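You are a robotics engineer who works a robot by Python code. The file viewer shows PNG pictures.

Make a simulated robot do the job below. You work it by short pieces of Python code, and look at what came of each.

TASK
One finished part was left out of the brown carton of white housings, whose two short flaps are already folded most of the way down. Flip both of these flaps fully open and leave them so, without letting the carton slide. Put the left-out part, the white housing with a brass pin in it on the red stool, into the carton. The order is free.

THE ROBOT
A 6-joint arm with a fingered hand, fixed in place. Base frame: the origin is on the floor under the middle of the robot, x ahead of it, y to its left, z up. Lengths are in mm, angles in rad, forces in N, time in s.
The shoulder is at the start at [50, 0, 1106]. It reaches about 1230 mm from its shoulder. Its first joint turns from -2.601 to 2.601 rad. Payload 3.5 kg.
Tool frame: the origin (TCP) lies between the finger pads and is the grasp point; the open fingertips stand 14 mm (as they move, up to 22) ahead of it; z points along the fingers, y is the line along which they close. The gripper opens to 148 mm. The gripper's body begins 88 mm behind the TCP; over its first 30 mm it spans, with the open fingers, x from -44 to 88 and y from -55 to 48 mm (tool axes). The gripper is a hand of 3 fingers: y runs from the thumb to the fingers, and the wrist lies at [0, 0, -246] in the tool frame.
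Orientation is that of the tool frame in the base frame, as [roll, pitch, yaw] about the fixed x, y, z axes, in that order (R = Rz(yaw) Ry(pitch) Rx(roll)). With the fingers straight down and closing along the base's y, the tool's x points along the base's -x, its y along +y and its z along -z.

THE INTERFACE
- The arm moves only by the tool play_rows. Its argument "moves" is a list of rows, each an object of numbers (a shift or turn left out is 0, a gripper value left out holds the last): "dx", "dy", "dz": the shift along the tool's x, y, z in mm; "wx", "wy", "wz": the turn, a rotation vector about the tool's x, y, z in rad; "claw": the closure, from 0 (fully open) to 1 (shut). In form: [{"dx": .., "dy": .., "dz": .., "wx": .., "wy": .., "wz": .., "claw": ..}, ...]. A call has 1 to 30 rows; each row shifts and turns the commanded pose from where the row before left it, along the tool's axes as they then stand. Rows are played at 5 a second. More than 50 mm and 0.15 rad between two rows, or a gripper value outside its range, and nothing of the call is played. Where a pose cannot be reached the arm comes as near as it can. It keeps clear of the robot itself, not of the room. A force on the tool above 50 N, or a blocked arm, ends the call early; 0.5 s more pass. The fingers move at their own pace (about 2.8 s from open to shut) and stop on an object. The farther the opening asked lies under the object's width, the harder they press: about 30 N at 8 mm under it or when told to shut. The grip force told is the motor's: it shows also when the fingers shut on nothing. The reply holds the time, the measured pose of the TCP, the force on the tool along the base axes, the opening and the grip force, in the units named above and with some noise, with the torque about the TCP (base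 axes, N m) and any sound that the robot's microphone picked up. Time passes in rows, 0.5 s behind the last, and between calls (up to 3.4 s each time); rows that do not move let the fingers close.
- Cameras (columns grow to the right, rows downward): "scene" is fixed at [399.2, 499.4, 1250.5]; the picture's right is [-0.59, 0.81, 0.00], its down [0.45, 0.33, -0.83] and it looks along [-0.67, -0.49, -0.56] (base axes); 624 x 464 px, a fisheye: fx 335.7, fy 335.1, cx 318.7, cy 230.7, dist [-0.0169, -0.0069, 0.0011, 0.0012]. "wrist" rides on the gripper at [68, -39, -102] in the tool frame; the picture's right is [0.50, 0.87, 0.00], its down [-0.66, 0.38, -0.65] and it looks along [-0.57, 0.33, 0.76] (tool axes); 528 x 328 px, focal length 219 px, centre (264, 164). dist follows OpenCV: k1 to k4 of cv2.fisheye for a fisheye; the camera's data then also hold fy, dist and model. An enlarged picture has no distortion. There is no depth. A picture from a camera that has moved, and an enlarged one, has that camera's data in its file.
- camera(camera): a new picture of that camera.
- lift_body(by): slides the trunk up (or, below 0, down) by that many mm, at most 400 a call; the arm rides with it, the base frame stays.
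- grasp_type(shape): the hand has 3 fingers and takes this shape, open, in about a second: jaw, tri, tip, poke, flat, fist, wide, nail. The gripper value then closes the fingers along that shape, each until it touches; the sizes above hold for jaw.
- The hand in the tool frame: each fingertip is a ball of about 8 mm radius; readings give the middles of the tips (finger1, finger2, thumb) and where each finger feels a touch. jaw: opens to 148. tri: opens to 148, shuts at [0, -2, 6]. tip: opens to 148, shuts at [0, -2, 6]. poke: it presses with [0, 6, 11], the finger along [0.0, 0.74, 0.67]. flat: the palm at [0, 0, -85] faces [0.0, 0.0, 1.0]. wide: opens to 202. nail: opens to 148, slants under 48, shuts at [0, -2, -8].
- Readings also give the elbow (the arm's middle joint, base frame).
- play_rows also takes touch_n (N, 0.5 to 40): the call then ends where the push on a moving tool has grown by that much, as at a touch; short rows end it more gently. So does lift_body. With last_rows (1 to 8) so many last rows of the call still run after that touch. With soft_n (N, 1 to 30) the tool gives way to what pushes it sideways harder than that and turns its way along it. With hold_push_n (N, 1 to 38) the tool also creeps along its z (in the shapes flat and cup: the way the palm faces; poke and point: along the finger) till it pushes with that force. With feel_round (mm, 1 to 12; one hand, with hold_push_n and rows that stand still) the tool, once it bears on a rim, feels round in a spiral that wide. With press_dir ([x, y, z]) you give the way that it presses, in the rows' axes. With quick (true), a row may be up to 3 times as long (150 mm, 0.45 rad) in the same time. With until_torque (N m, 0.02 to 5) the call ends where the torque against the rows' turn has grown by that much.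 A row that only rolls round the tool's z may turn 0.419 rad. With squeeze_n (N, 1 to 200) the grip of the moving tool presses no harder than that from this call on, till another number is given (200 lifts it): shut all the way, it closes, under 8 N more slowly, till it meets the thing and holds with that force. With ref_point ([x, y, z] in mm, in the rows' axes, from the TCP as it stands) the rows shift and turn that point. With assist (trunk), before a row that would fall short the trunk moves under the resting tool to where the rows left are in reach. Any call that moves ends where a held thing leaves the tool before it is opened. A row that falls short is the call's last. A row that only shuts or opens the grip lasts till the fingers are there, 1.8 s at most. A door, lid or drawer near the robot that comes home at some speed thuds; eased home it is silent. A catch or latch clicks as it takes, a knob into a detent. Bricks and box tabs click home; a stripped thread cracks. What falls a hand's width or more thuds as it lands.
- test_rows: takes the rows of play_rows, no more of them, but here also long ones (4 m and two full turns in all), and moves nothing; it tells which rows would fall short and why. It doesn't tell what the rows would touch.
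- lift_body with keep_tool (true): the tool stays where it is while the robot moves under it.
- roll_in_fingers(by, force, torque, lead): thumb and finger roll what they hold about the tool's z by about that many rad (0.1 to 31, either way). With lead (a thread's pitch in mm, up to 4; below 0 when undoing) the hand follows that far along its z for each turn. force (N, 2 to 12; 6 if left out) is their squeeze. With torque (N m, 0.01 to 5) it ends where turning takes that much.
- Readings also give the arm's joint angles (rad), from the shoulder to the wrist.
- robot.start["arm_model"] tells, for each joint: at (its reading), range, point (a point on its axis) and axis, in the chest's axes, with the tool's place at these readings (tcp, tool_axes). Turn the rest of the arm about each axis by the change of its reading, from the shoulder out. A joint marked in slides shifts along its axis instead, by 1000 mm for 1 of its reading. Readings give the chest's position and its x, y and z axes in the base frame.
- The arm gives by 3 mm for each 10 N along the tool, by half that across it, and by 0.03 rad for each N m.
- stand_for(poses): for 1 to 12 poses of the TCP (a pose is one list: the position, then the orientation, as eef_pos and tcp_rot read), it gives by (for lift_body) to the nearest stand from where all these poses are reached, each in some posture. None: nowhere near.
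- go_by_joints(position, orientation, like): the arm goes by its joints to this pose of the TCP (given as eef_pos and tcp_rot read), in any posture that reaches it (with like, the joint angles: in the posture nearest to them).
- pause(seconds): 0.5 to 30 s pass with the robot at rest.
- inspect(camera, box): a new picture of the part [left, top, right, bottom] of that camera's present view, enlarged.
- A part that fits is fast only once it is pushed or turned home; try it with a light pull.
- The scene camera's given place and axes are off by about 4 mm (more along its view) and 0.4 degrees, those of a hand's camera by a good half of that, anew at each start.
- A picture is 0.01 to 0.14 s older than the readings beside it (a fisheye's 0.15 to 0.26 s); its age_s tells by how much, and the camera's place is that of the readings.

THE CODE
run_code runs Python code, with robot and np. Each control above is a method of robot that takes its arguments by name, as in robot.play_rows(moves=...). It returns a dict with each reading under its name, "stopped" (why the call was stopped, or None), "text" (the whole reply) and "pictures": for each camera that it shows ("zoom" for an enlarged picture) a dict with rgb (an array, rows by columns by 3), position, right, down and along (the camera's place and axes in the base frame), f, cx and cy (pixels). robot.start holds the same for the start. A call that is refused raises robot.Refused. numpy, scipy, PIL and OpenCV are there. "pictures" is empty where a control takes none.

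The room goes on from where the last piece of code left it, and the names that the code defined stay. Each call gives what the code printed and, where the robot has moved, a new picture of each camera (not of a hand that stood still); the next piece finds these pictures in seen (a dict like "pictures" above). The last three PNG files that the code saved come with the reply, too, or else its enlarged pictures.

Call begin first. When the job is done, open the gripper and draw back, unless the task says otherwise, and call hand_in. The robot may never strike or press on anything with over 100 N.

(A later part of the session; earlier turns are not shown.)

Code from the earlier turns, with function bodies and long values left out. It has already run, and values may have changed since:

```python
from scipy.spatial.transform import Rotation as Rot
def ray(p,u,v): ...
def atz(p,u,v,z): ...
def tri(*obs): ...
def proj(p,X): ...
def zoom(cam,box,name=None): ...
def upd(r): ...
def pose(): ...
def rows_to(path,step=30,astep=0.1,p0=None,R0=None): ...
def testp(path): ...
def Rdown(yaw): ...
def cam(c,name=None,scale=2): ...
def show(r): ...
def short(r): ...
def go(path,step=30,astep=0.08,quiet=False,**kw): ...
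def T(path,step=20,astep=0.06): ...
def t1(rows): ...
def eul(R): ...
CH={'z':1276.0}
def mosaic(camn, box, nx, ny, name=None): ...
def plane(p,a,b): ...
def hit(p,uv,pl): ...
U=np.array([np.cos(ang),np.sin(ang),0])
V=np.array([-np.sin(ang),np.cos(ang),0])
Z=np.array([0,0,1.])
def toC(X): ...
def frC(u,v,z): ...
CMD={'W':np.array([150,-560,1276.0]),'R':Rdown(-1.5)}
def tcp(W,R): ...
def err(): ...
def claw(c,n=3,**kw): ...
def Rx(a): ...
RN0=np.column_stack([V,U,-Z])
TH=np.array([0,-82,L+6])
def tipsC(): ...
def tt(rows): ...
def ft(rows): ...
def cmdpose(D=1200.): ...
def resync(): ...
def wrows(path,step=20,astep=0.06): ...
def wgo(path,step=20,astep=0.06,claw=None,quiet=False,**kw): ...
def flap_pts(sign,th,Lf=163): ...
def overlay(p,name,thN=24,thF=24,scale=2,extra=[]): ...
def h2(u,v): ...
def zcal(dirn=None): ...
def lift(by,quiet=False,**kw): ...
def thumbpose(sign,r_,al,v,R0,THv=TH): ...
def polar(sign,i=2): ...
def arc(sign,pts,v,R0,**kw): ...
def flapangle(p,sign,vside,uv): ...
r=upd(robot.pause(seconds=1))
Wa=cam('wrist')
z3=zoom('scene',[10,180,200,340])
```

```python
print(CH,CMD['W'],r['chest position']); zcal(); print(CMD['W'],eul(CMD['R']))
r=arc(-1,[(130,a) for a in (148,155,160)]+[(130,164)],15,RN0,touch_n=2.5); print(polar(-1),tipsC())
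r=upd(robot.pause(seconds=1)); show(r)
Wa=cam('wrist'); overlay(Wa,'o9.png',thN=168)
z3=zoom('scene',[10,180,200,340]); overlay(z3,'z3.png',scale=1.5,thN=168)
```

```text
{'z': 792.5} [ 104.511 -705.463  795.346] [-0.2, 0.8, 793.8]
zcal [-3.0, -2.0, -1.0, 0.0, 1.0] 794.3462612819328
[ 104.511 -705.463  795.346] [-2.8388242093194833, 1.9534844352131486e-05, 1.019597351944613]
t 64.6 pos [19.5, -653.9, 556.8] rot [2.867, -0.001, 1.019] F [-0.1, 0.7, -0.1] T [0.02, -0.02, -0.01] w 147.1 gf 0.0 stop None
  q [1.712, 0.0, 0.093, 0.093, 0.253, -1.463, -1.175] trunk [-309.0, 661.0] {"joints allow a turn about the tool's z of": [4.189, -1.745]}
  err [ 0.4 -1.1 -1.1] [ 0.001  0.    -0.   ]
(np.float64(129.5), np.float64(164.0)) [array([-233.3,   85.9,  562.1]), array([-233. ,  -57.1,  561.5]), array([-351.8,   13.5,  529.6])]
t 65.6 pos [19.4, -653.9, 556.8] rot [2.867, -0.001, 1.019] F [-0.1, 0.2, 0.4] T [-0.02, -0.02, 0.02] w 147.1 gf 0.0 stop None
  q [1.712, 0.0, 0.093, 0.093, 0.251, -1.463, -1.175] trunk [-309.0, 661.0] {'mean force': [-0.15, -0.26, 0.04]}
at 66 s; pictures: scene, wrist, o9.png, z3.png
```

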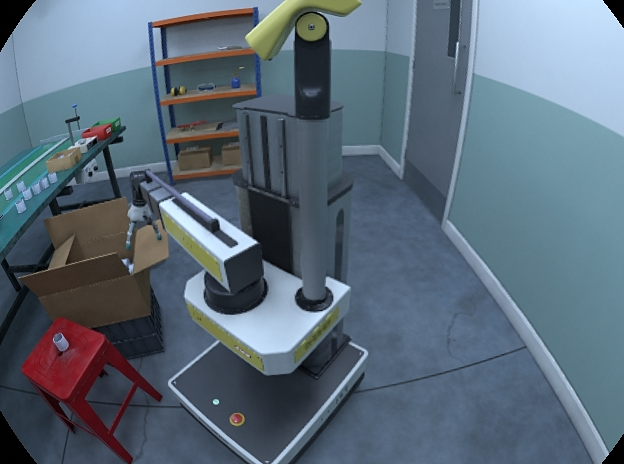

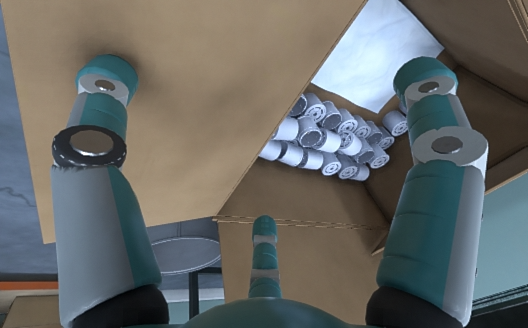

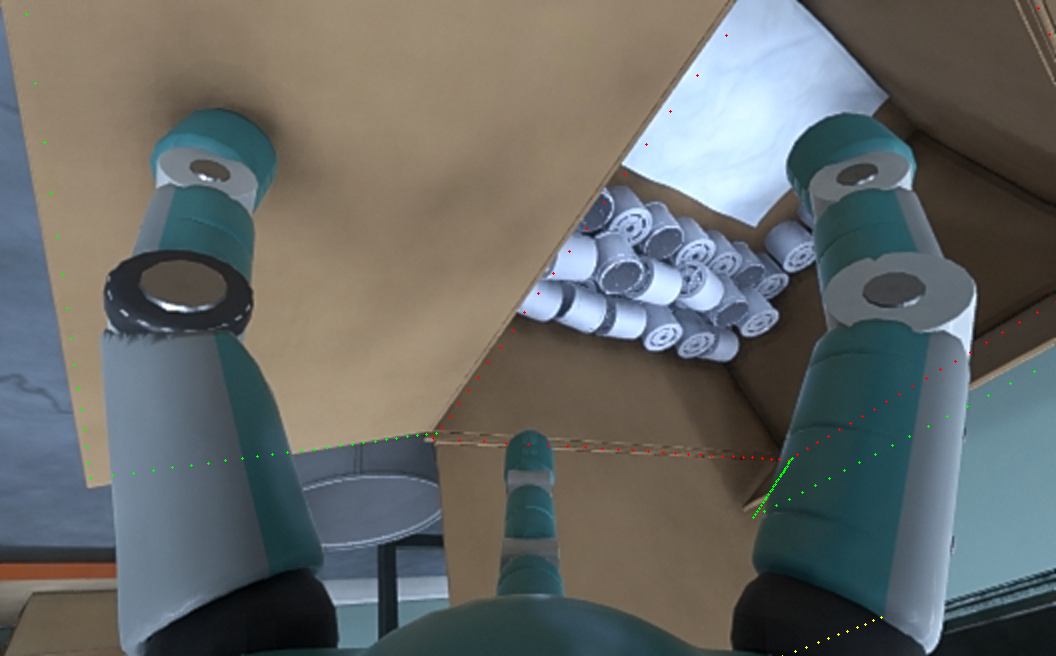

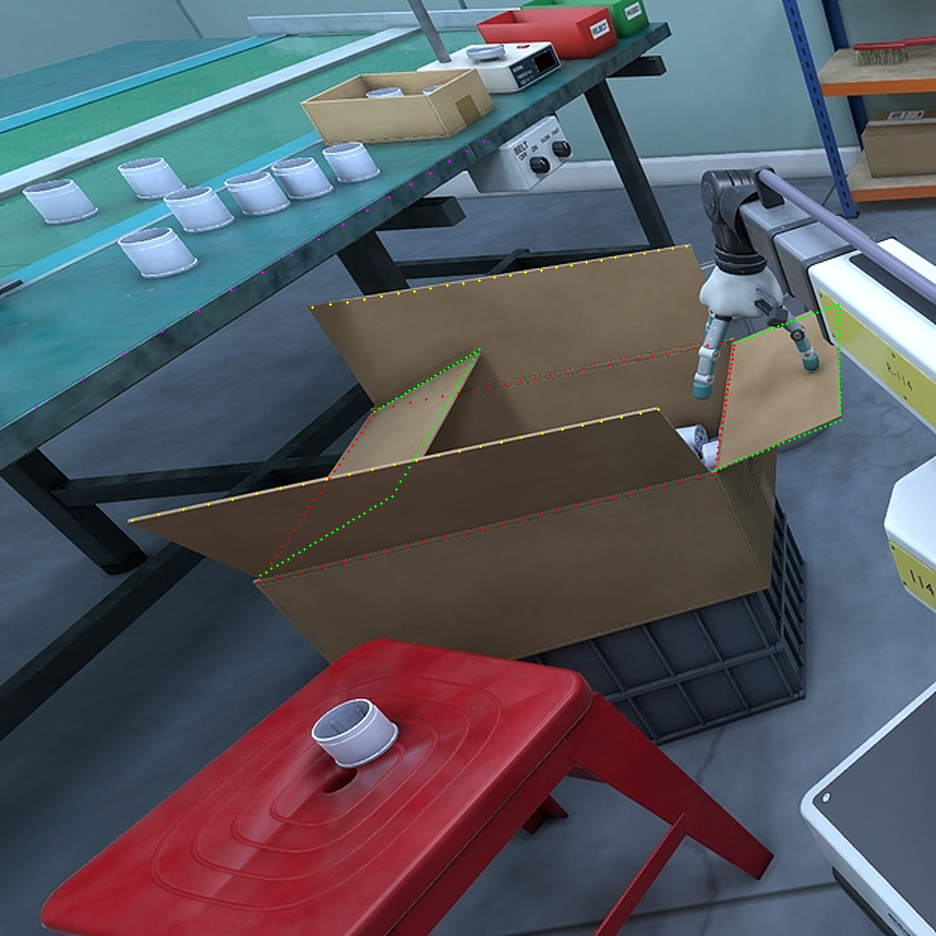

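```python
R_=RN0@Rx(np.radians(-25)); W_=frC(-352,15,531)-R_@TH
r=wgo([(W_,R_)],step=8,astep=0.04,touch_n=2.5); print(polar(-1),tipsC())
for i in range(2):
    if r['stopped']: break
    r=lift(-31,touch_n=2.5); print(polar(-1),tipsC())
    r2=upd(robot.pause(seconds=1)); print(r2.get('mean force'))
Wa=cam('wrist'); overlay(Wa,'o9.png',thN=195)
z3=zoom('scene',[10,180,200,340]); overlay(z3,'z3.png',scale=1.5,thN=195)
```

```text
t 67.0 pos [14.5, -650.5, 569.4] rot [2.706, 0.001, 1.02] F [-0.3, 0.1, 0.6] T [-0.01, -0.01, -0.03] w 147.1 gf 0.0 stop None
  q [1.775, 0.0, 0.084, 0.086, 0.41, -1.426, -1.255] trunk [-309.0, 661.0] {"joints allow a turn about the tool's z of": [4.189, -1.745]}
  err [-0.2 -0.4 -2.3] [-0.     0.001  0.001]
(np.float64(130.3), np.float64(163.9)) [array([-240.8,   86.2,  581.1]), array([-240.2,  -56.8,  580.7]), array([-352.5,   13.7,  530.1])]
t 69.5 pos [13.5, -650.3, 540.9] rot [2.708, 0.003, 1.02] F [-0.3, 0.7, 0.0] T [0.02, 0.0, -0.02] w 147.1 gf 0.2 stop None
  q [1.775, 0.0, 0.084, 0.084, 0.41, -1.426, -1.253] trunk [-278.0, 692.0] {}
  err [-1.2 -0.2  0.2] [-0.001  0.004  0.001]
(np.float64(126.4), np.float64(176.5)) [array([-241.7,   85.9,  552.3]), array([-241.2,  -57.1,  552.3]), array([-353.5,   13.2,  501.7])]
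[0.01, -0.05, 0.12]
t 72.8 pos [14.1, -649.4, 509.3] rot [2.708, 0.003, 1.02] F [-0.1, 0.4, 0.4] T [-0.01, 0.01, 0.0] w 147.1 gf 0.1 stop None
  q [1.775, 0.0, 0.084, 0.084, 0.41, -1.426, -1.253] trunk [-247.0, 723.0] {}
  err [-0.6  0.7 -0.4] [-0.001  0.004  0.001]
(np.float64(128.4), np.float64(190.7)) [array([-241.7,   87. ,  520.7]), array([-241.1,  -56. ,  520.7]), array([-353.5,   14.3,  470.1])]
[0.2, 0.07, -0.33]
at 74 s; pictures: scene, wrist, o9.png, z3.png
```

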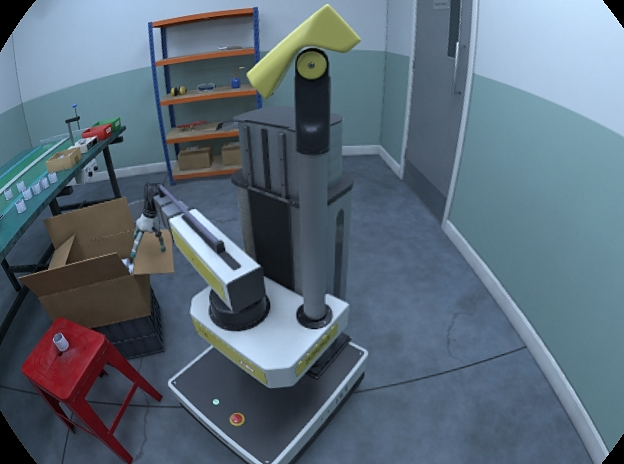

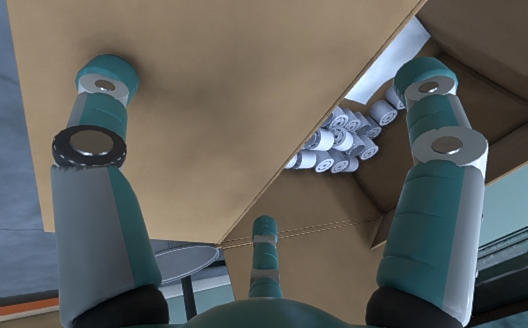

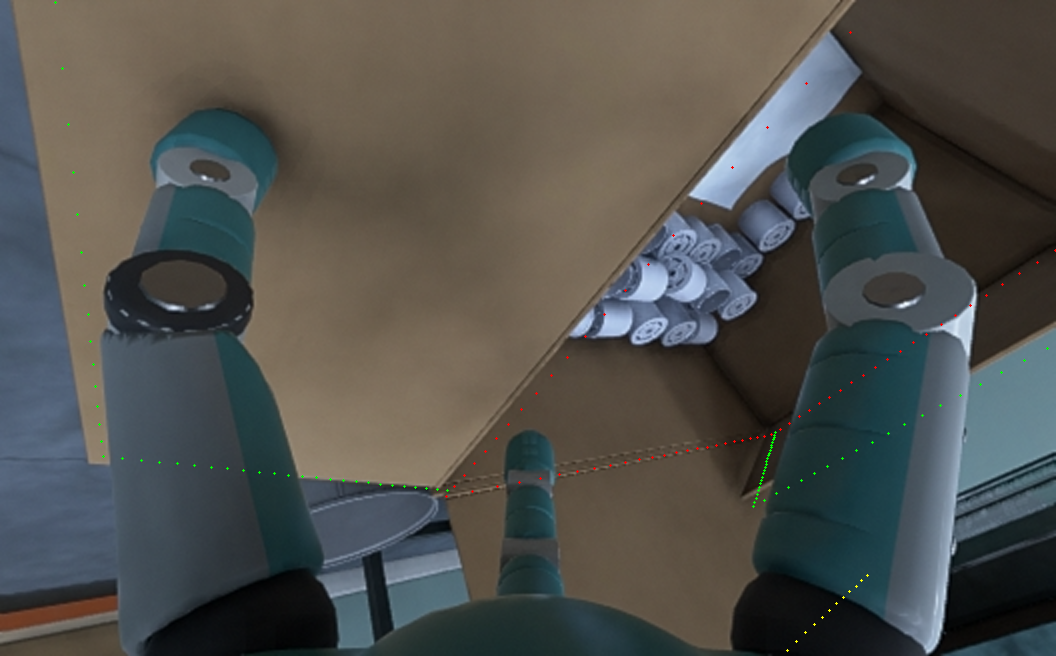

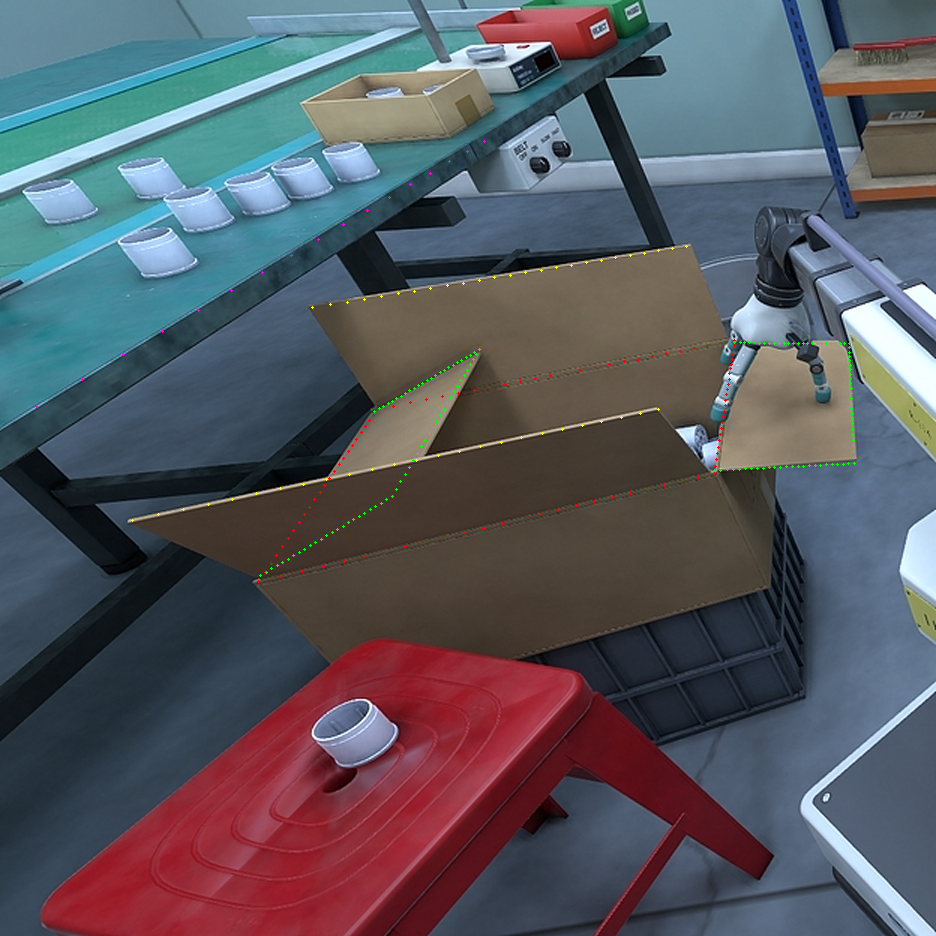

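```python
r=lift(230); print(tipsC())
Rl=Rdown(np.radians(-61.6))
r=wgo([(frC(-90,0,0),Rl)],step=25,astep=0.08); print(tipsC())
r=lift(-115); print(tipsC())
Wb=mosaic('wrist',[0,0,528,328],4,4); 
im=Wb['rgb']; g=(255*(im/255.)**0.6).astype(np.uint8); Wb['rgb']=g
overlay(Wb,'o9.png',thN=188,thF=150,scale=0.7)
z3=zoom('scene',[10,180,200,340]); overlay(z3,'z3.png',scale=1.5,thN=188)
```

```text
t 76.9 pos [13.3, -650.5, 738.2] rot [2.708, 0.003, 1.02] F [0.6, 0.0, 0.4] T [0.03, 0.02, -0.01] w 147.1 gf 0.0 stop None
  q [1.775, 0.0, 0.084, 0.084, 0.408, -1.426, -1.253] trunk [-477.0, 493.0] {}
  err [-1.4 -0.4 -1.5] [-0.001  0.004  0.001]
[array([-241.8,   85.6,  749.6]), array([-241.2,  -57.4,  749.6]), array([-353.6,   13. ,  699. ])]
NOT PLAYED: would fall short: row 14 (row 14: the arm can't take that pose from this posture; short by 7.0 mm and 0.035 rad; no clear posture reaches the last pose from here; with assist the robot looks for a place from which the rows are in reach)
fingertips at the last pose, as now bent (base frame): [[171.0, -681.0, 711.0], [239.0, -806.0, 711.0], [97.0, -802.0, 711.0]]
[array([-241.8,   85.6,  749.6]), array([-241.2,  -57.4,  749.6]), array([-353.6,   13. ,  699. ])]
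t 78.8 pos [15.0, -650.5, 624.3] rot [2.702, 0.0, 1.018] F [0.1, -0.6, -0.7] T [0.01, -0.02, 0.02] w 147.1 gf 0.0 stop None
  q [1.777, 0.0, 0.084, 0.084, 0.415, -1.426, -1.255] trunk [-362.0, 608.0] {}
  err [ 0.9 -0.1  1. ] [-0.002 -0.003 -0.001]
[array([-240.2,   86.4,  636.2]), array([-240. ,  -56.6,  635.7]), array([-351.9,   14.1,  584.7])]
at 79 s; pictures: scene, wrist, o9.png, z3.png
```

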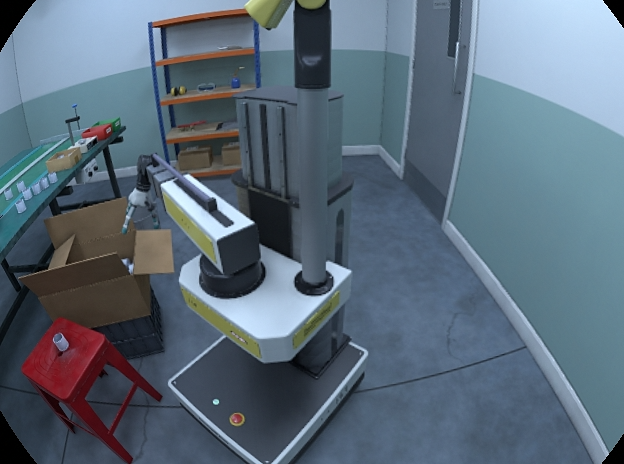

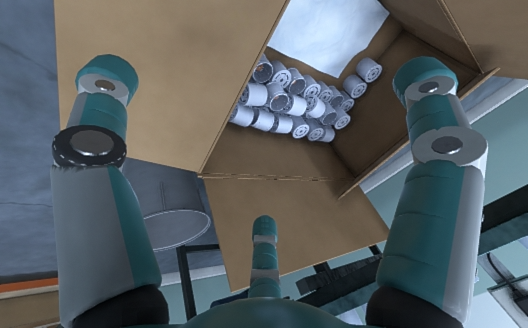

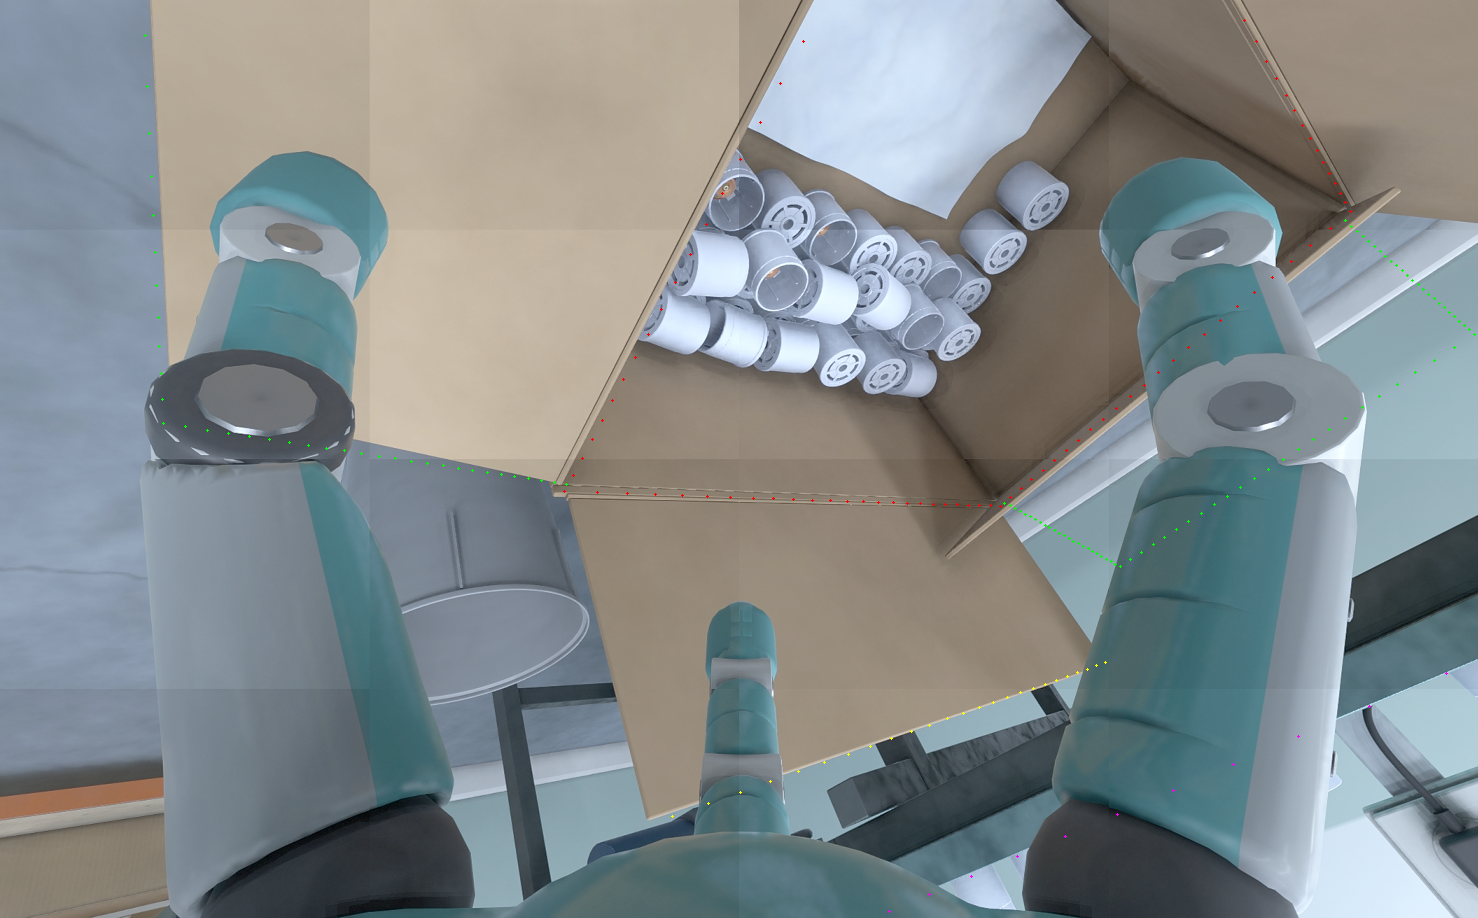

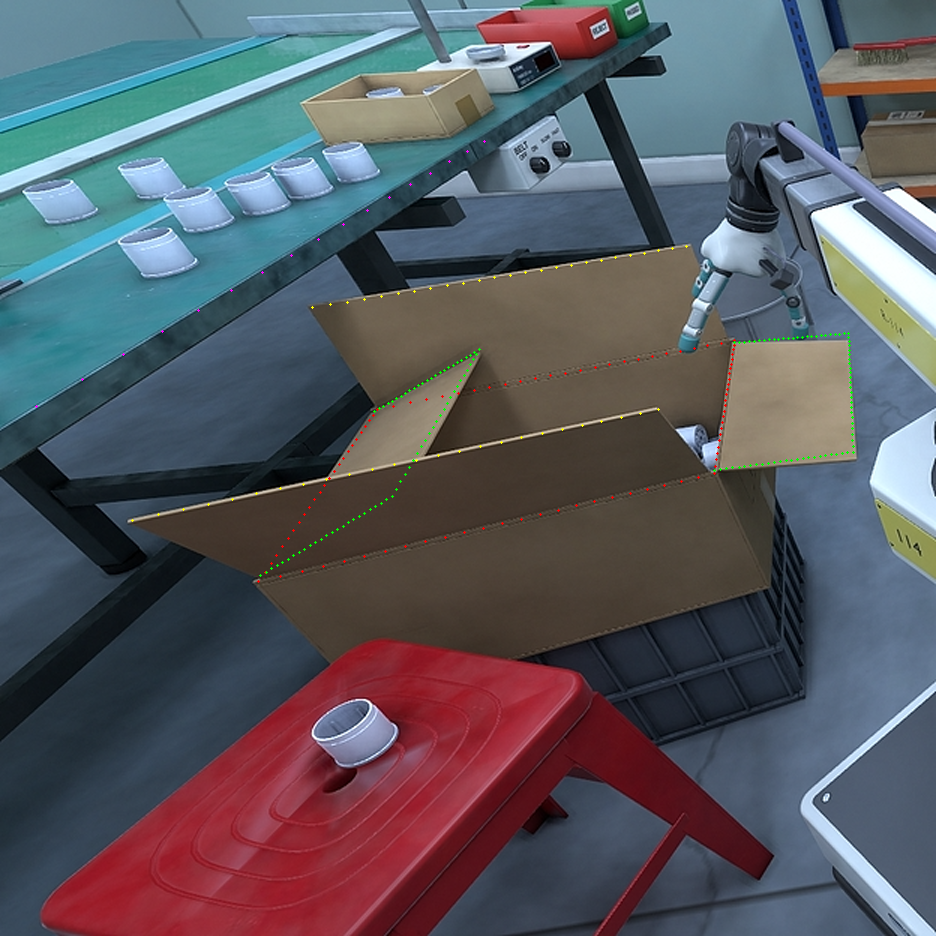

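```python
class Halt(Exception): pass
def window(path,step,astep,offs):
    z0=CH['z']; ok=[]
    for o in offs:
        CH['z']=z0+o; rows,_=wrows(path,step,astep)
        if tt(rows[:30])=='ok': ok.append(float(o))
    CH['z']=z0; return ok
r=lift(115)
resync(); print(CH,CMD['W'],r['chest position'])
print(window([(frC(-90,0,0),Rl)],25,0.08,np.arange(-4,4.1,0.5)))
print(window([(frC(-90,0,0),CMD['R'])],25,0.08,np.arange(-4,4.1,0.5)))
print(window([(CMD['W'],Rl)],25,0.08,np.arange(-4,4.1,0.5)))
```

```text
t 80.4 pos [14.7, -650.0, 738.4] rot [2.705, 0.002, 1.017] F [-0.5, -0.4, 0.8] T [0.02, 0.01, -0.01] w 147.1 gf 0.1 stop None
  q [1.777, 0.0, 0.084, 0.084, 0.414, -1.428, -1.255] trunk [-477.0, 493.0] {}
  err [0.6 0.4 0.1] [-0.002  0.001 -0.002]
{'z': np.float64(962.3462612819328)} [ -74.463 -595.934  960.993] [0.6, 0.0, 960.8]
[-3.0, -2.5, -2.0, -1.5, -1.0, -0.5]
[-2.5, -2.0, -1.5, -1.0, -0.5, 0.0, 0.5]
[-3.0, -2.5, -2.0, -1.5, -1.0, -0.5, 0.0]
at 80 s; pictures: scene, wrist
```

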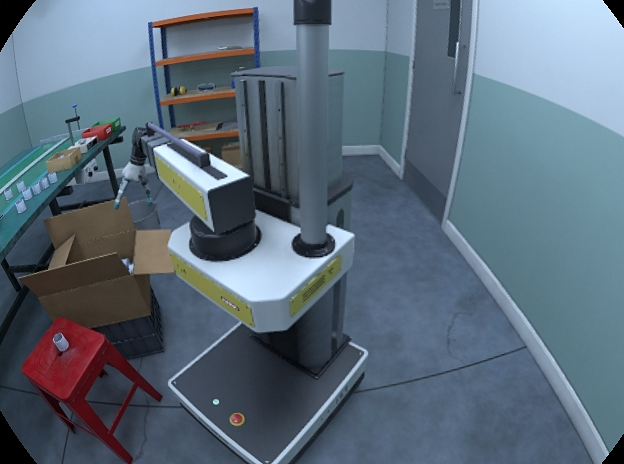

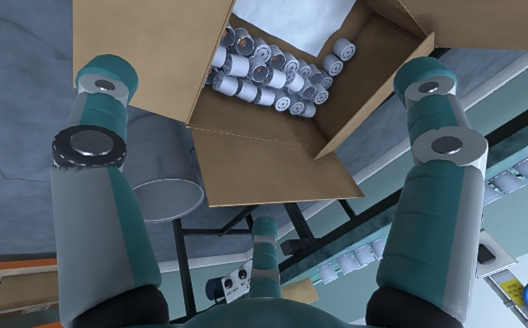

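```python
def wgo(path,step=20,astep=0.06,claw=None,quiet=False,**kw):
    resync()
    ok=window(path,step,astep,np.arange(-3,3.1,0.75))
    if not ok:
        raise Halt('no window: '+robot.test_rows(moves=wrows(path,step,astep)[0][:30])['text'])
    CH['z']+=float(np.mean(ok))
    rows,poses=wrows(path,step,astep)
    if len(rows)>30: raise Halt('too long %d'%len(rows))
    if claw is not None: rows[0]['claw']=claw
    r=upd(robot.play_rows(moves=rows,**kw))
    if r['stopped'] or short(r):
        show(r); print(tipsC()); resync(); raise Halt('stopped/short')
    CMD['W'],CMD['R']=poses[-1]
    if not quiet: show(r); print('  err',*err(),'window',len(ok))
    return r
def lift(by,quiet=False,halt=True,**kw):
    r=upd(robot.lift_body(by=float(by),**kw))
    resync(); CH['z']=CMD['W'][2]
    if r['stopped']:
        show(r); print(tipsC())
        if halt: raise Halt('lift stopped')
        return r
    if not quiet: show(r); print('  Wz',round(CH['z'],1))
    return r
CH['z']=961.0
r=wgo([(frC(-90,0,0),Rl)],step=25,astep=0.08); print(tipsC())
r=lift(-115); print(tipsC())
Wb=mosaic('wrist',[0,0,528,328],4,4); 
im=Wb['rgb']; g=(255*(im/255.)**0.6).astype(np.uint8); Wb['rgb']=g
overlay(Wb,'o9.png',thN=192,thF=150,scale=0.7)
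```

```text
t 84.0 pos [170.1, -762.0, 716.1] rot [3.139, 0.0, 2.065] F [-0.1, -0.3, -0.1] T [0.01, -0.02, 0.01] w 147.1 gf 0.0 stop None
  q [1.415, 0.0, 0.166, 0.166, 0.002, -1.573, -1.908] trunk [-477.0, 493.0] {"joints allow a turn about the tool's z of": [4.887, -1.047]}
  err [1.3 0.5 1.2] [ 0.001 -0.002 -0.001] window 4
[array([-130.7,   72.3,  710.2]), array([ -6.9,   0.7, 709.6]), array([-129.7,  -70.4,  710.8])]
t 85.8 pos [170.3, -761.7, 601.1] rot [3.139, 0.0, 2.065] F [-0.1, 0.7, 0.7] T [-0.01, 0.04, 0.01] w 147.1 gf 0.1 stop None
  q [1.415, 0.0, 0.166, 0.166, 0.002, -1.571, -1.908] trunk [-362.0, 608.0] {}
  Wz 845.6
[array([-130.7,   72.6,  595.2]), array([ -6.9,   1.1, 594.6]), array([-129.7,  -70. ,  595.8])]
at 86 s; pictures: scene, wrist, o9.png
```

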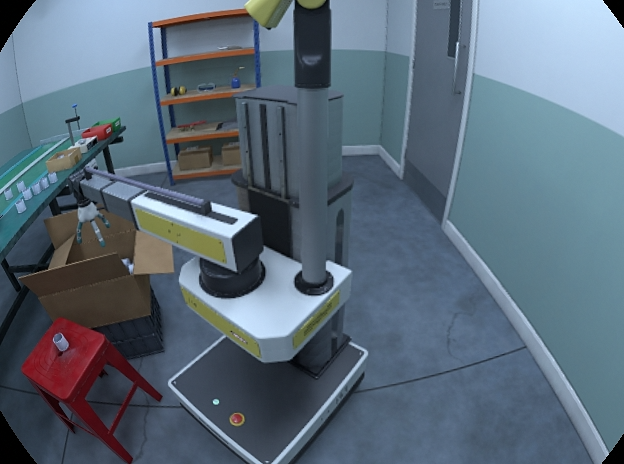

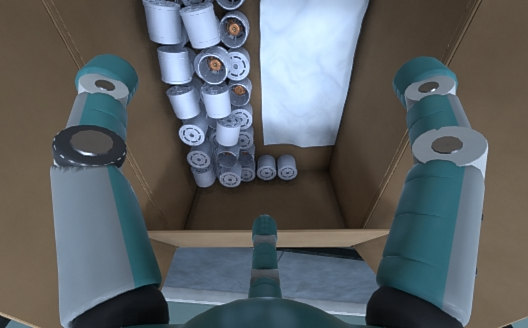

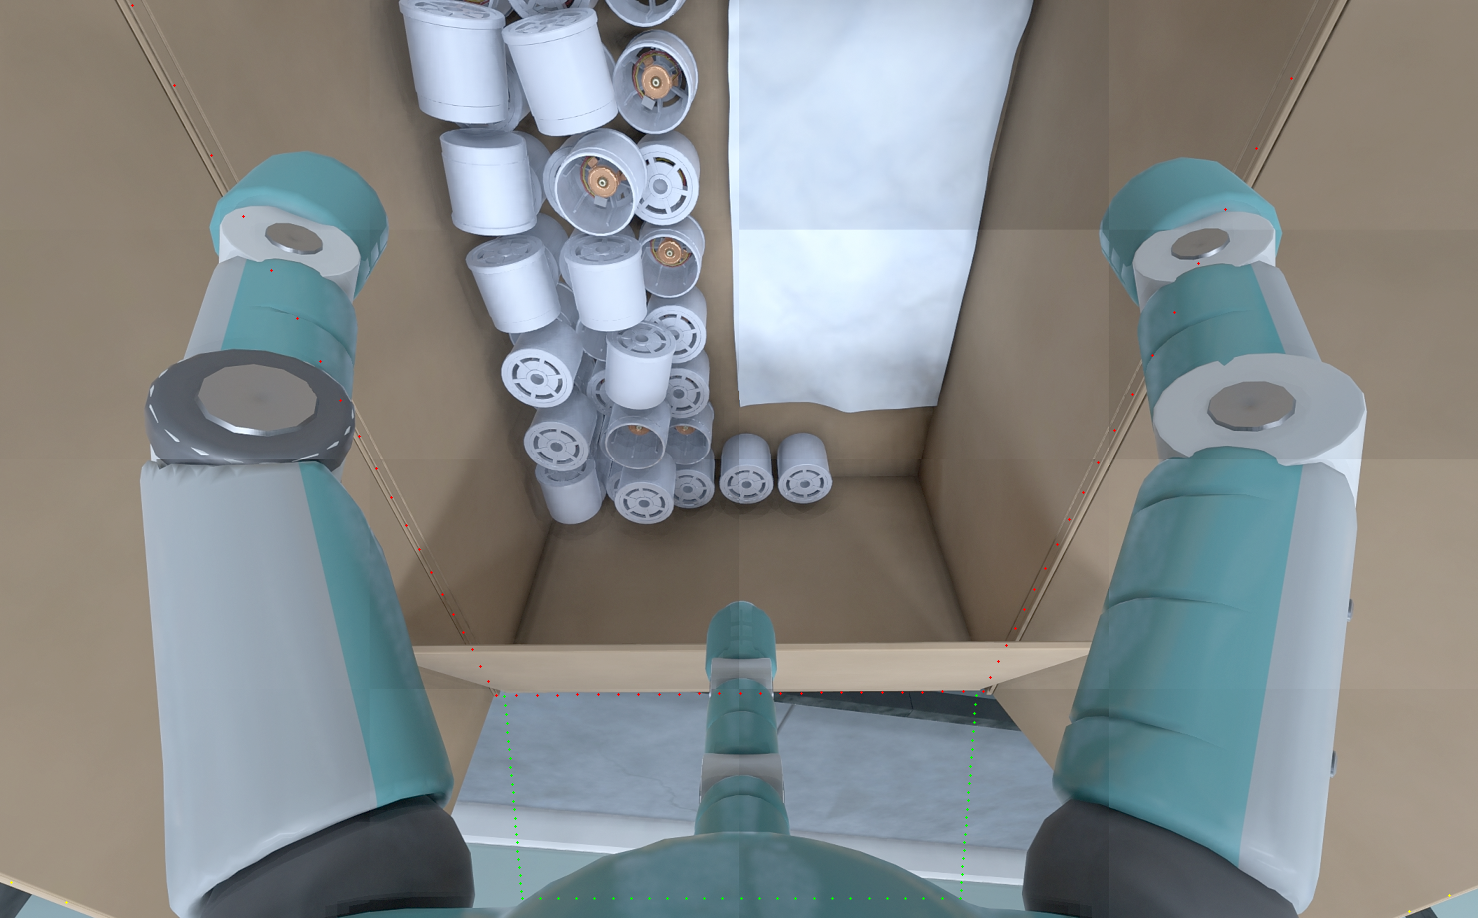

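```python
Wb0=Wb
Rl2=Rot.from_rotvec(-V*np.radians(33)).as_matrix()@Rl
print(Rl2[:,2]@U)
r=wgo([(frC(-110,0,0),Rl2)],step=25,astep=0.08); print(tipsC())
Wc1=mosaic('wrist',[132,82,396,246],2,2); Wc1['rgb']=(255*(Wc1['rgb']/255.)**0.55).astype(np.uint8); overlay(Wc1,'c1.png',thN=192,thF=90,scale=1)
r=lift(-45); print(tipsC())
Wc2=mosaic('wrist',[132,82,396,246],2,2); Wc2['rgb']=(255*(Wc2['rgb']/255.)**0.55).astype(np.uint8); overlay(Wc2,'c2.png',thN=192,thF=90,scale=1)
print(toC(Wc1['position']),toC(Wc2['position']))
```

```text
0.5446390350150272
t 88.1 pos [264.4, -822.3, 639.2] rot [2.828, 0.491, 1.985] F [0.1, 0.1, -0.4] T [0.01, 0.03, -0.01] w 147.1 gf 0.1 stop None
  q [1.438, 0.0, 0.159, 0.159, 0.466, -1.218, -2.016] trunk [-362.0, 608.0] {"joints allow a turn about the tool's z of": [4.887, -0.873]}
  err [-1.4 -0.1 -0.3] [ 0.     0.    -0.002] window 5
[array([ -8.8,  70.3, 611.5]), array([ 95.3,  -1.3, 678.5]), array([ -8.6, -72.3, 612.9])]
t 89.0 pos [265.3, -822.2, 595.4] rot [2.828, 0.491, 1.985] F [0.5, 0.6, 0.2] T [-0.02, -0.01, -0.02] w 147.1 gf 0.0 stop None
  q [1.438, 0.0, 0.159, 0.159, 0.466, -1.218, -2.016] trunk [-317.0, 653.0] {}
  Wz 800.9
[array([ -8.1,  70.9, 567.7]), array([ 96.1,  -0.7, 634.7]), array([ -7.8, -71.8, 569.1])]
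[-98.297  -1.424 682.9  ] [-98.434  -1.391 638.7  ]
at 89 s; pictures: scene, wrist, c1.png, c2.png
```

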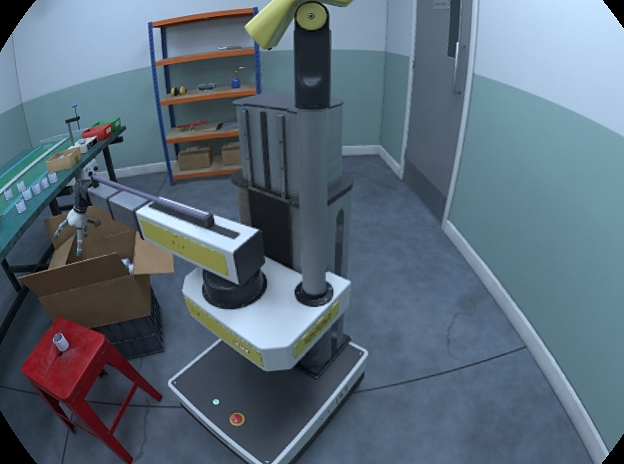

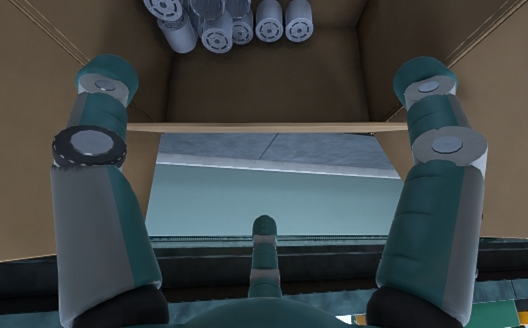

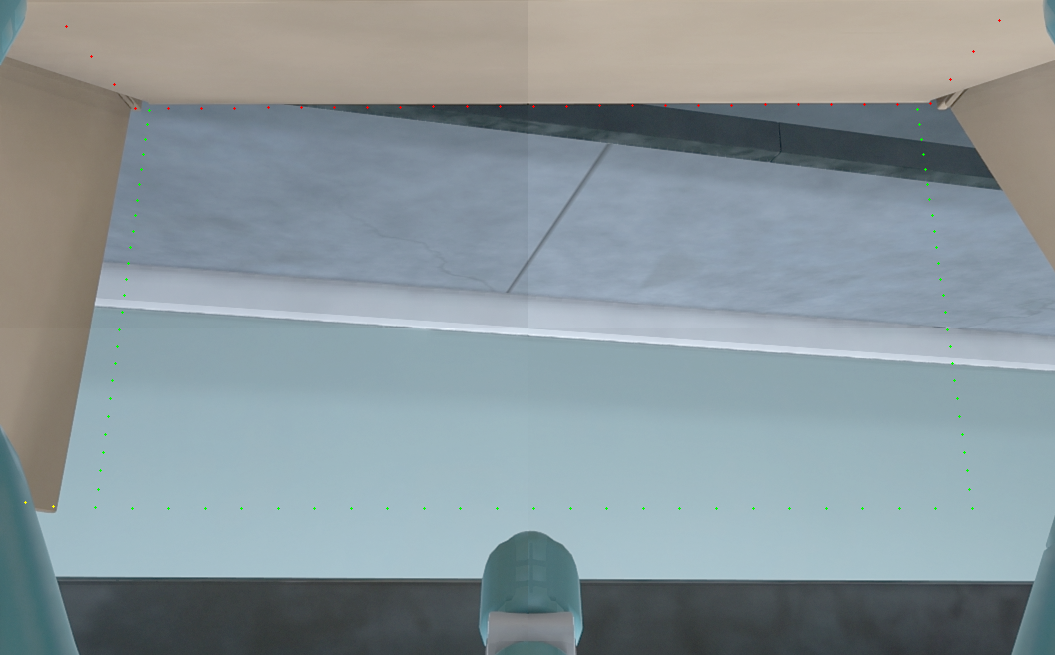

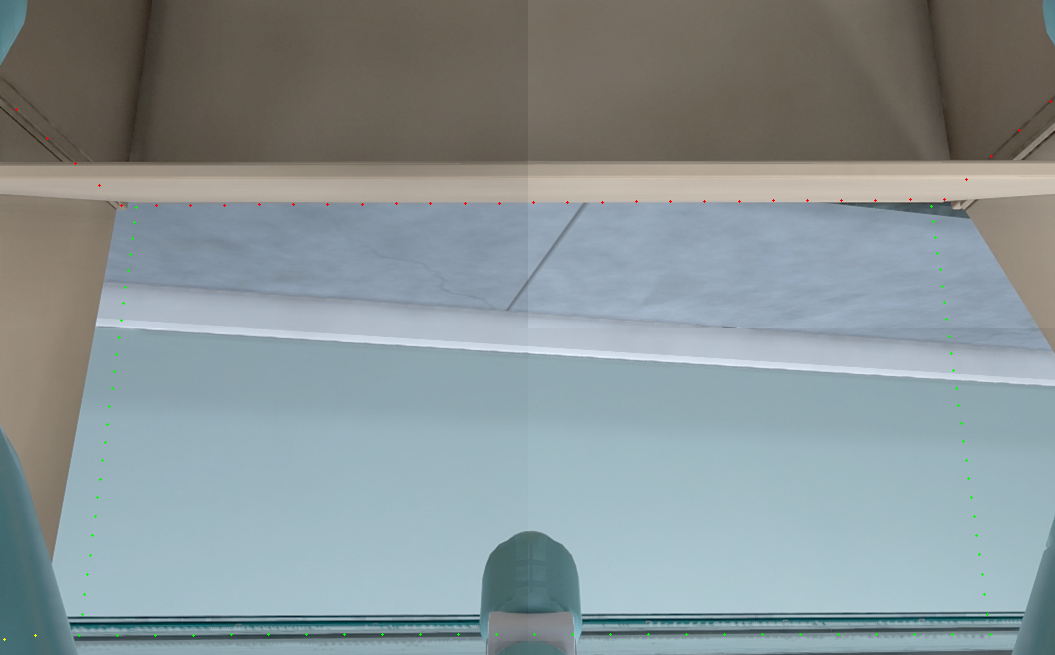

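```python
Wc3=mosaic('wrist',[132,220,396,328],2,1); Wc3['rgb']=(255*(Wc3['rgb']/255.)**0.5).astype(np.uint8); overlay(Wc3,'c1.png',thN=192,thF=90,scale=1)
print(Wc3['rgb'].shape)
for v in range(40,330,20):
    print(v,toC(atz(Wc3,700,v,683)).round(),toC(atz(Wc3,700,v,715)).round())
```

```text
(327, 801, 3)
40 [1625.  733.  683.] [2870. 1263.  715.]
60 [740. 353. 683.] [1346.  609.  715.]
80 [459. 232. 683.] [861. 401. 715.]
100 [320. 173. 683.] [623. 299. 715.]
120 [238. 138. 683.] [481. 238. 715.]
140 [184. 114. 683.] [387. 198. 715.]
160 [145.  97. 683.] [320. 169. 715.]
180 [116.  85. 683.] [270. 147. 715.]
200 [ 93.  75. 683.] [232. 131. 715.]
220 [ 75.  68. 683.] [201. 117. 715.]
240 [ 60.  61. 683.] [175. 107. 715.]
260 [ 48.  56. 683.] [154.  98. 715.]
280 [ 38.  52. 683.] [136.  90. 715.]
300 [ 29.  48. 683.] [121.  83. 715.]
320 [ 21.  44. 683.] [108.  78. 715.]
at 89 s; pictures: c1.png
```

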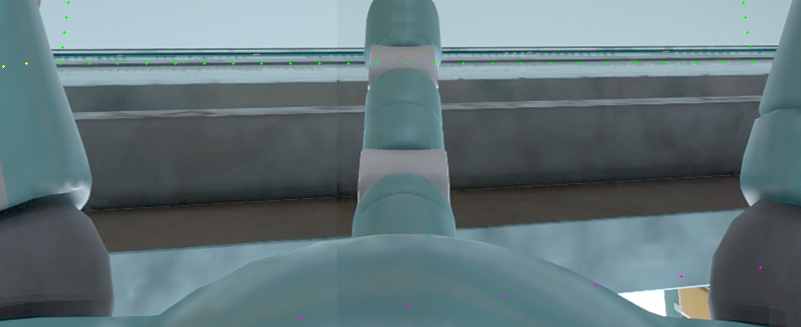

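```python
def boxd(X,c,ax,h):
    l=np.abs((np.atleast_2d(X)-c)@ax)-h
    return np.linalg.norm(np.maximum(l,0),axis=1)+np.minimum(l.max(axis=1),0)
nb=(U-0.27*V);nb/=np.linalg.norm(nb);tb=np.cross(Z,nb)
OB={}
OB['bench']=(frC(215,0,735)+nb*400,np.column_stack([nb,tb,Z]),np.array([400,1500,17.]))
OB['beam']=(frC(215,0,701)+nb*80,np.column_stack([nb,tb,Z]),np.array([35,1500,20.]))
OB['benchstuff']=(frC(215,0,790)+nb*420,np.column_stack([nb,tb,Z]),np.array([400,1500,40.]))
def plate(a,b,ax_len,hl):
    d=b-a;n=np.linalg.norm(d);d=d/n
    return ((a+b)/2,np.column_stack([d,ax_len,np.cross(d,ax_len)]),np.array([n/2,hl,3.]))
OB['L+']=plate(frC(0,165,493),frC(0,231,647),U,227)
OB['L-']=plate(frC(0,-165,493),frC(0,-175,660),U,227)
OB['w+']=plate(frC(0,164,273),frC(0,164,495),U,229);OB['w-']=plate(frC(0,-164,273),frC(0,-164,495),U,229)
OB['wN']=plate(frC(-227,0,273),frC(-227,0,497),V,166);OB['wF']=plate(frC(227,0,273),frC(227,0,497),V,166)
OB['fN']=plate(frC(-227,0,496),frC(-390,0,463),V,162)
def body(W,R,tips=None,knuck=None):
    p=tcp(W,R);S=[]
    for c,rr,n in [((0,0,-246),58,'wrist'),((0,0,-200),46,'link'),((0,0,-160),40,'ft'),((0,0,-112),52,'palm'),((68,-39,-102),23,'cam'),((55,-32,-135),8,'cable')]:
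        S.append((p+R@np.array(c,float),rr,n))
    if tips is None: tips=[[71,41,6],[-71,41,6],[0,-82,6]]
    for i,(t,b) in enumerate(zip(tips,[[33,19,-88],[-33,19,-88],[0,-38,-88]])):
        t=np.array(t,float);b=np.array(b,float)
        k=b*0.45+t*0.55 if knuck is None else np.array(knuck[i],float)
        if knuck is None: k[:2]*=1.08
        for a in np.linspace(0,1,4): S.append((p+R@(b*(1-a)+k*a),12,'f%d'%i)); S.append((p+R@(k*(1-a)+t*a),12-3*a,'f%d'%i))
    sh=np.array([50,0,W[2]]);d=W-sh;n=np.linalg.norm(d);d/=n;side=np.cross(Z,d)
    mid=390+(n-440)/2
    for t in np.arange(100,n-30,15):
        hh,hw=(62,55) if t<400 else ((48,45) if t<mid+15 else (38,36))
        for a in (-1,0,1):
            for b in (-1,1): S.append((sh+d*t+side*hw*a+Z*hh*b,0,'arm'))
    S.append((W-d*100+Z*90,15,'rod'))
    return S
def clear(W,R,top=3,skip=(),**kw):
    S=body(np.array(W,float),R,**kw);X=np.array([s_[0] for s_ in S]);rr=np.array([s_[1] for s_ in S]);out=[]
    for k,o in OB.items():
        if k in skip: continue
        d=boxd(X,*o)-rr;i=np.argmin(d);out.append((int(round(d[i])),k,S[i][2]))
    return sorted(out)[:top]
RF0=np.column_stack([-V,-U,-Z])
Wm=frC(-80,0,0)
r=wgo([(Wm,Rl)],step=25,astep=0.08,quiet=True)
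r=wgo([(Wm,Rdown(np.radians(-61.6-120)))],astep=0.13,quiet=True)
r=wgo([(Wm,Rdown(np.radians(-61.6-240)))],astep=0.13); print(tipsC(),np.round(CMD['R']-RF0,3).max())
z0=CH['z'];CH['z']=748
for r_,al in [(175,11),(144,14),(138,22),(135,35),(135,50),(131,70),(130,90),(130,110),(130,122),(130,131)]:
    W_,R_,ph=thumbpose(1,r_,al,40,RF0); print(r_,al,round(ph),toC(W_).round(),clear(W_,R_))
CH['z']=z0
```

```text
t 99.2 pos [178.3, -767.8, 554.7] rot [3.138, 0.003, -2.121] F [-0.6, 0.7, -0.1] T [-0.01, 0.0, 0.01] w 147.1 gf 0.1 stop None
  q [1.405, 0.0, 0.169, 0.169, 0.0, -1.574, 2.286] trunk [-317.0, 653.0] {"joints allow a turn about the tool's z of": [0.698, -5.236]}
  err [ 1.  -0.  -1.3] [0.004 0.001 0.001] window 5
[array([-119.8,  -71.1,  548.6]), array([-120.2,   71.9,  548.5]), array([  3. ,   1.4, 549.3])] -0.0
175 11 16 [-91.  40. 748.] [(41, 'w+', 'f1'), (42, 'L+', 'f1'), (118, 'L-', 'cam')]
144 14 16 [-61.  40. 748.] [(41, 'w+', 'f1'), (42, 'L+', 'f1'), (118, 'L-', 'cam')]
138 22 22 [-71.  40. 748.] [(41, 'w+', 'f1'), (43, 'L+', 'f1'), (119, 'L-', 'cam')]
135 35 30 [-81.  40. 748.] [(43, 'w+', 'f1'), (45, 'L+', 'f1'), (120, 'L-', 'cam')]
135 50 37 [-77.  40. 748.] [(48, 'w+', 'f1'), (49, 'L+', 'f1'), (121, 'L-', 'cam')]
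131 70 42 [-48.  40. 748.] [(52, 'L+', 'arm'), (55, 'w+', 'f1'), (98, 'bench', 'f2')]
130 90 44 [ -7.  40. 748.] [(52, 'L+', 'arm'), (57, 'w+', 'f1'), (63, 'beam', 'f2')]
130 110 42 [ 42.  40. 748.] [(41, 'bench', 'cam'), (46, 'beam', 'f2'), (48, 'wF', 'f0')]
130 122 39 [ 74.  40. 748.] [(29, 'wF', 'f1'), (35, 'bench', 'cam'), (38, 'beam', 'cam')]
130 131 36 [ 99.  40. 748.] [(17, 'wF', 'f1'), (24, 'beam', 'cam'), (38, 'bench', 'cable')]
at 99 s; pictures: scene, wrist
```

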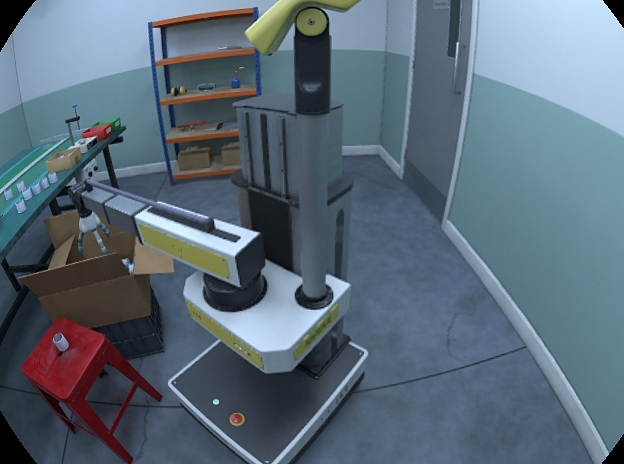

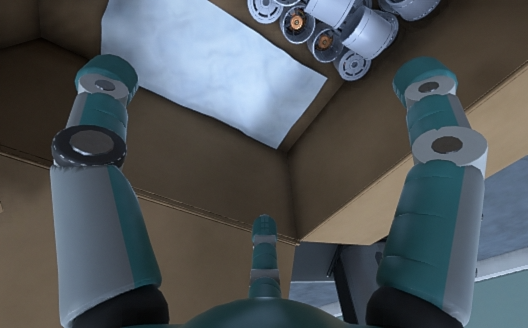

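```python
r=wgo([(frC(-100,40,0),RF0@Rx(np.radians(16)))],quiet=True); print(tipsC())
r=lift(748-CH['z'],touch_n=3); print(tipsC())
r=arc(1,[(160,12.5),(144,14)],40,RF0,touch_n=3); print(tipsC(),polar(1))
Wa=cam('wrist'); overlay(Wa,'o9.png',thN=192)
z3=zoom('scene',[10,190,150,330]); overlay(z3,'z3.png',scale=1.5,thN=192)
```

```text
[array([-69.3, -30.5, 548.8]), array([-69.4, 112.5, 548.1]), array([ 48.6,  42. , 583.3])]
t 104.6 pos [239.9, -758.6, 510.5] rot [-2.864, -0.001, -2.122] F [1.0, 1.2, 0.5] T [0.01, 0.02, -0.02] w 147.1 gf 0.0 stop None
  q [1.388, 0.0, 0.148, 0.148, 0.209, -1.388, 2.286] trunk [-262.0, 708.0] {}
  Wz 747.4
[array([-69. , -31. , 493.6]), array([-69.1, 112. , 492.9]), array([ 48.9,  41.4, 528.1])]
t 106.6 pos [271.9, -779.9, 510.7] rot [-2.858, -0.004, -2.123] F [-0.8, 1.0, -0.3] T [0.0, -0.02, -0.02] w 147.1 gf 0.1 stop None
  q [1.354, 0.0, 0.161, 0.161, 0.206, -1.372, 2.318] trunk [-262.0, 708.0] {'touch': [None, None, [-0.8, -81.6, -30.0]], "joints allow a turn about the tool's z of": [0.698, -5.236]}
  err [-0.7 -0.5 -0.9] [-0.003  0.003 -0.001] window 5
[array([-30.5, -32.4, 493.8]), array([-30.5, 110.6, 492.6]), array([ 87.2,  40. , 528.8])] (np.float64(144.4), np.float64(13.9))
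at 107 s; pictures: scene, wrist, o9.png, z3.png
```

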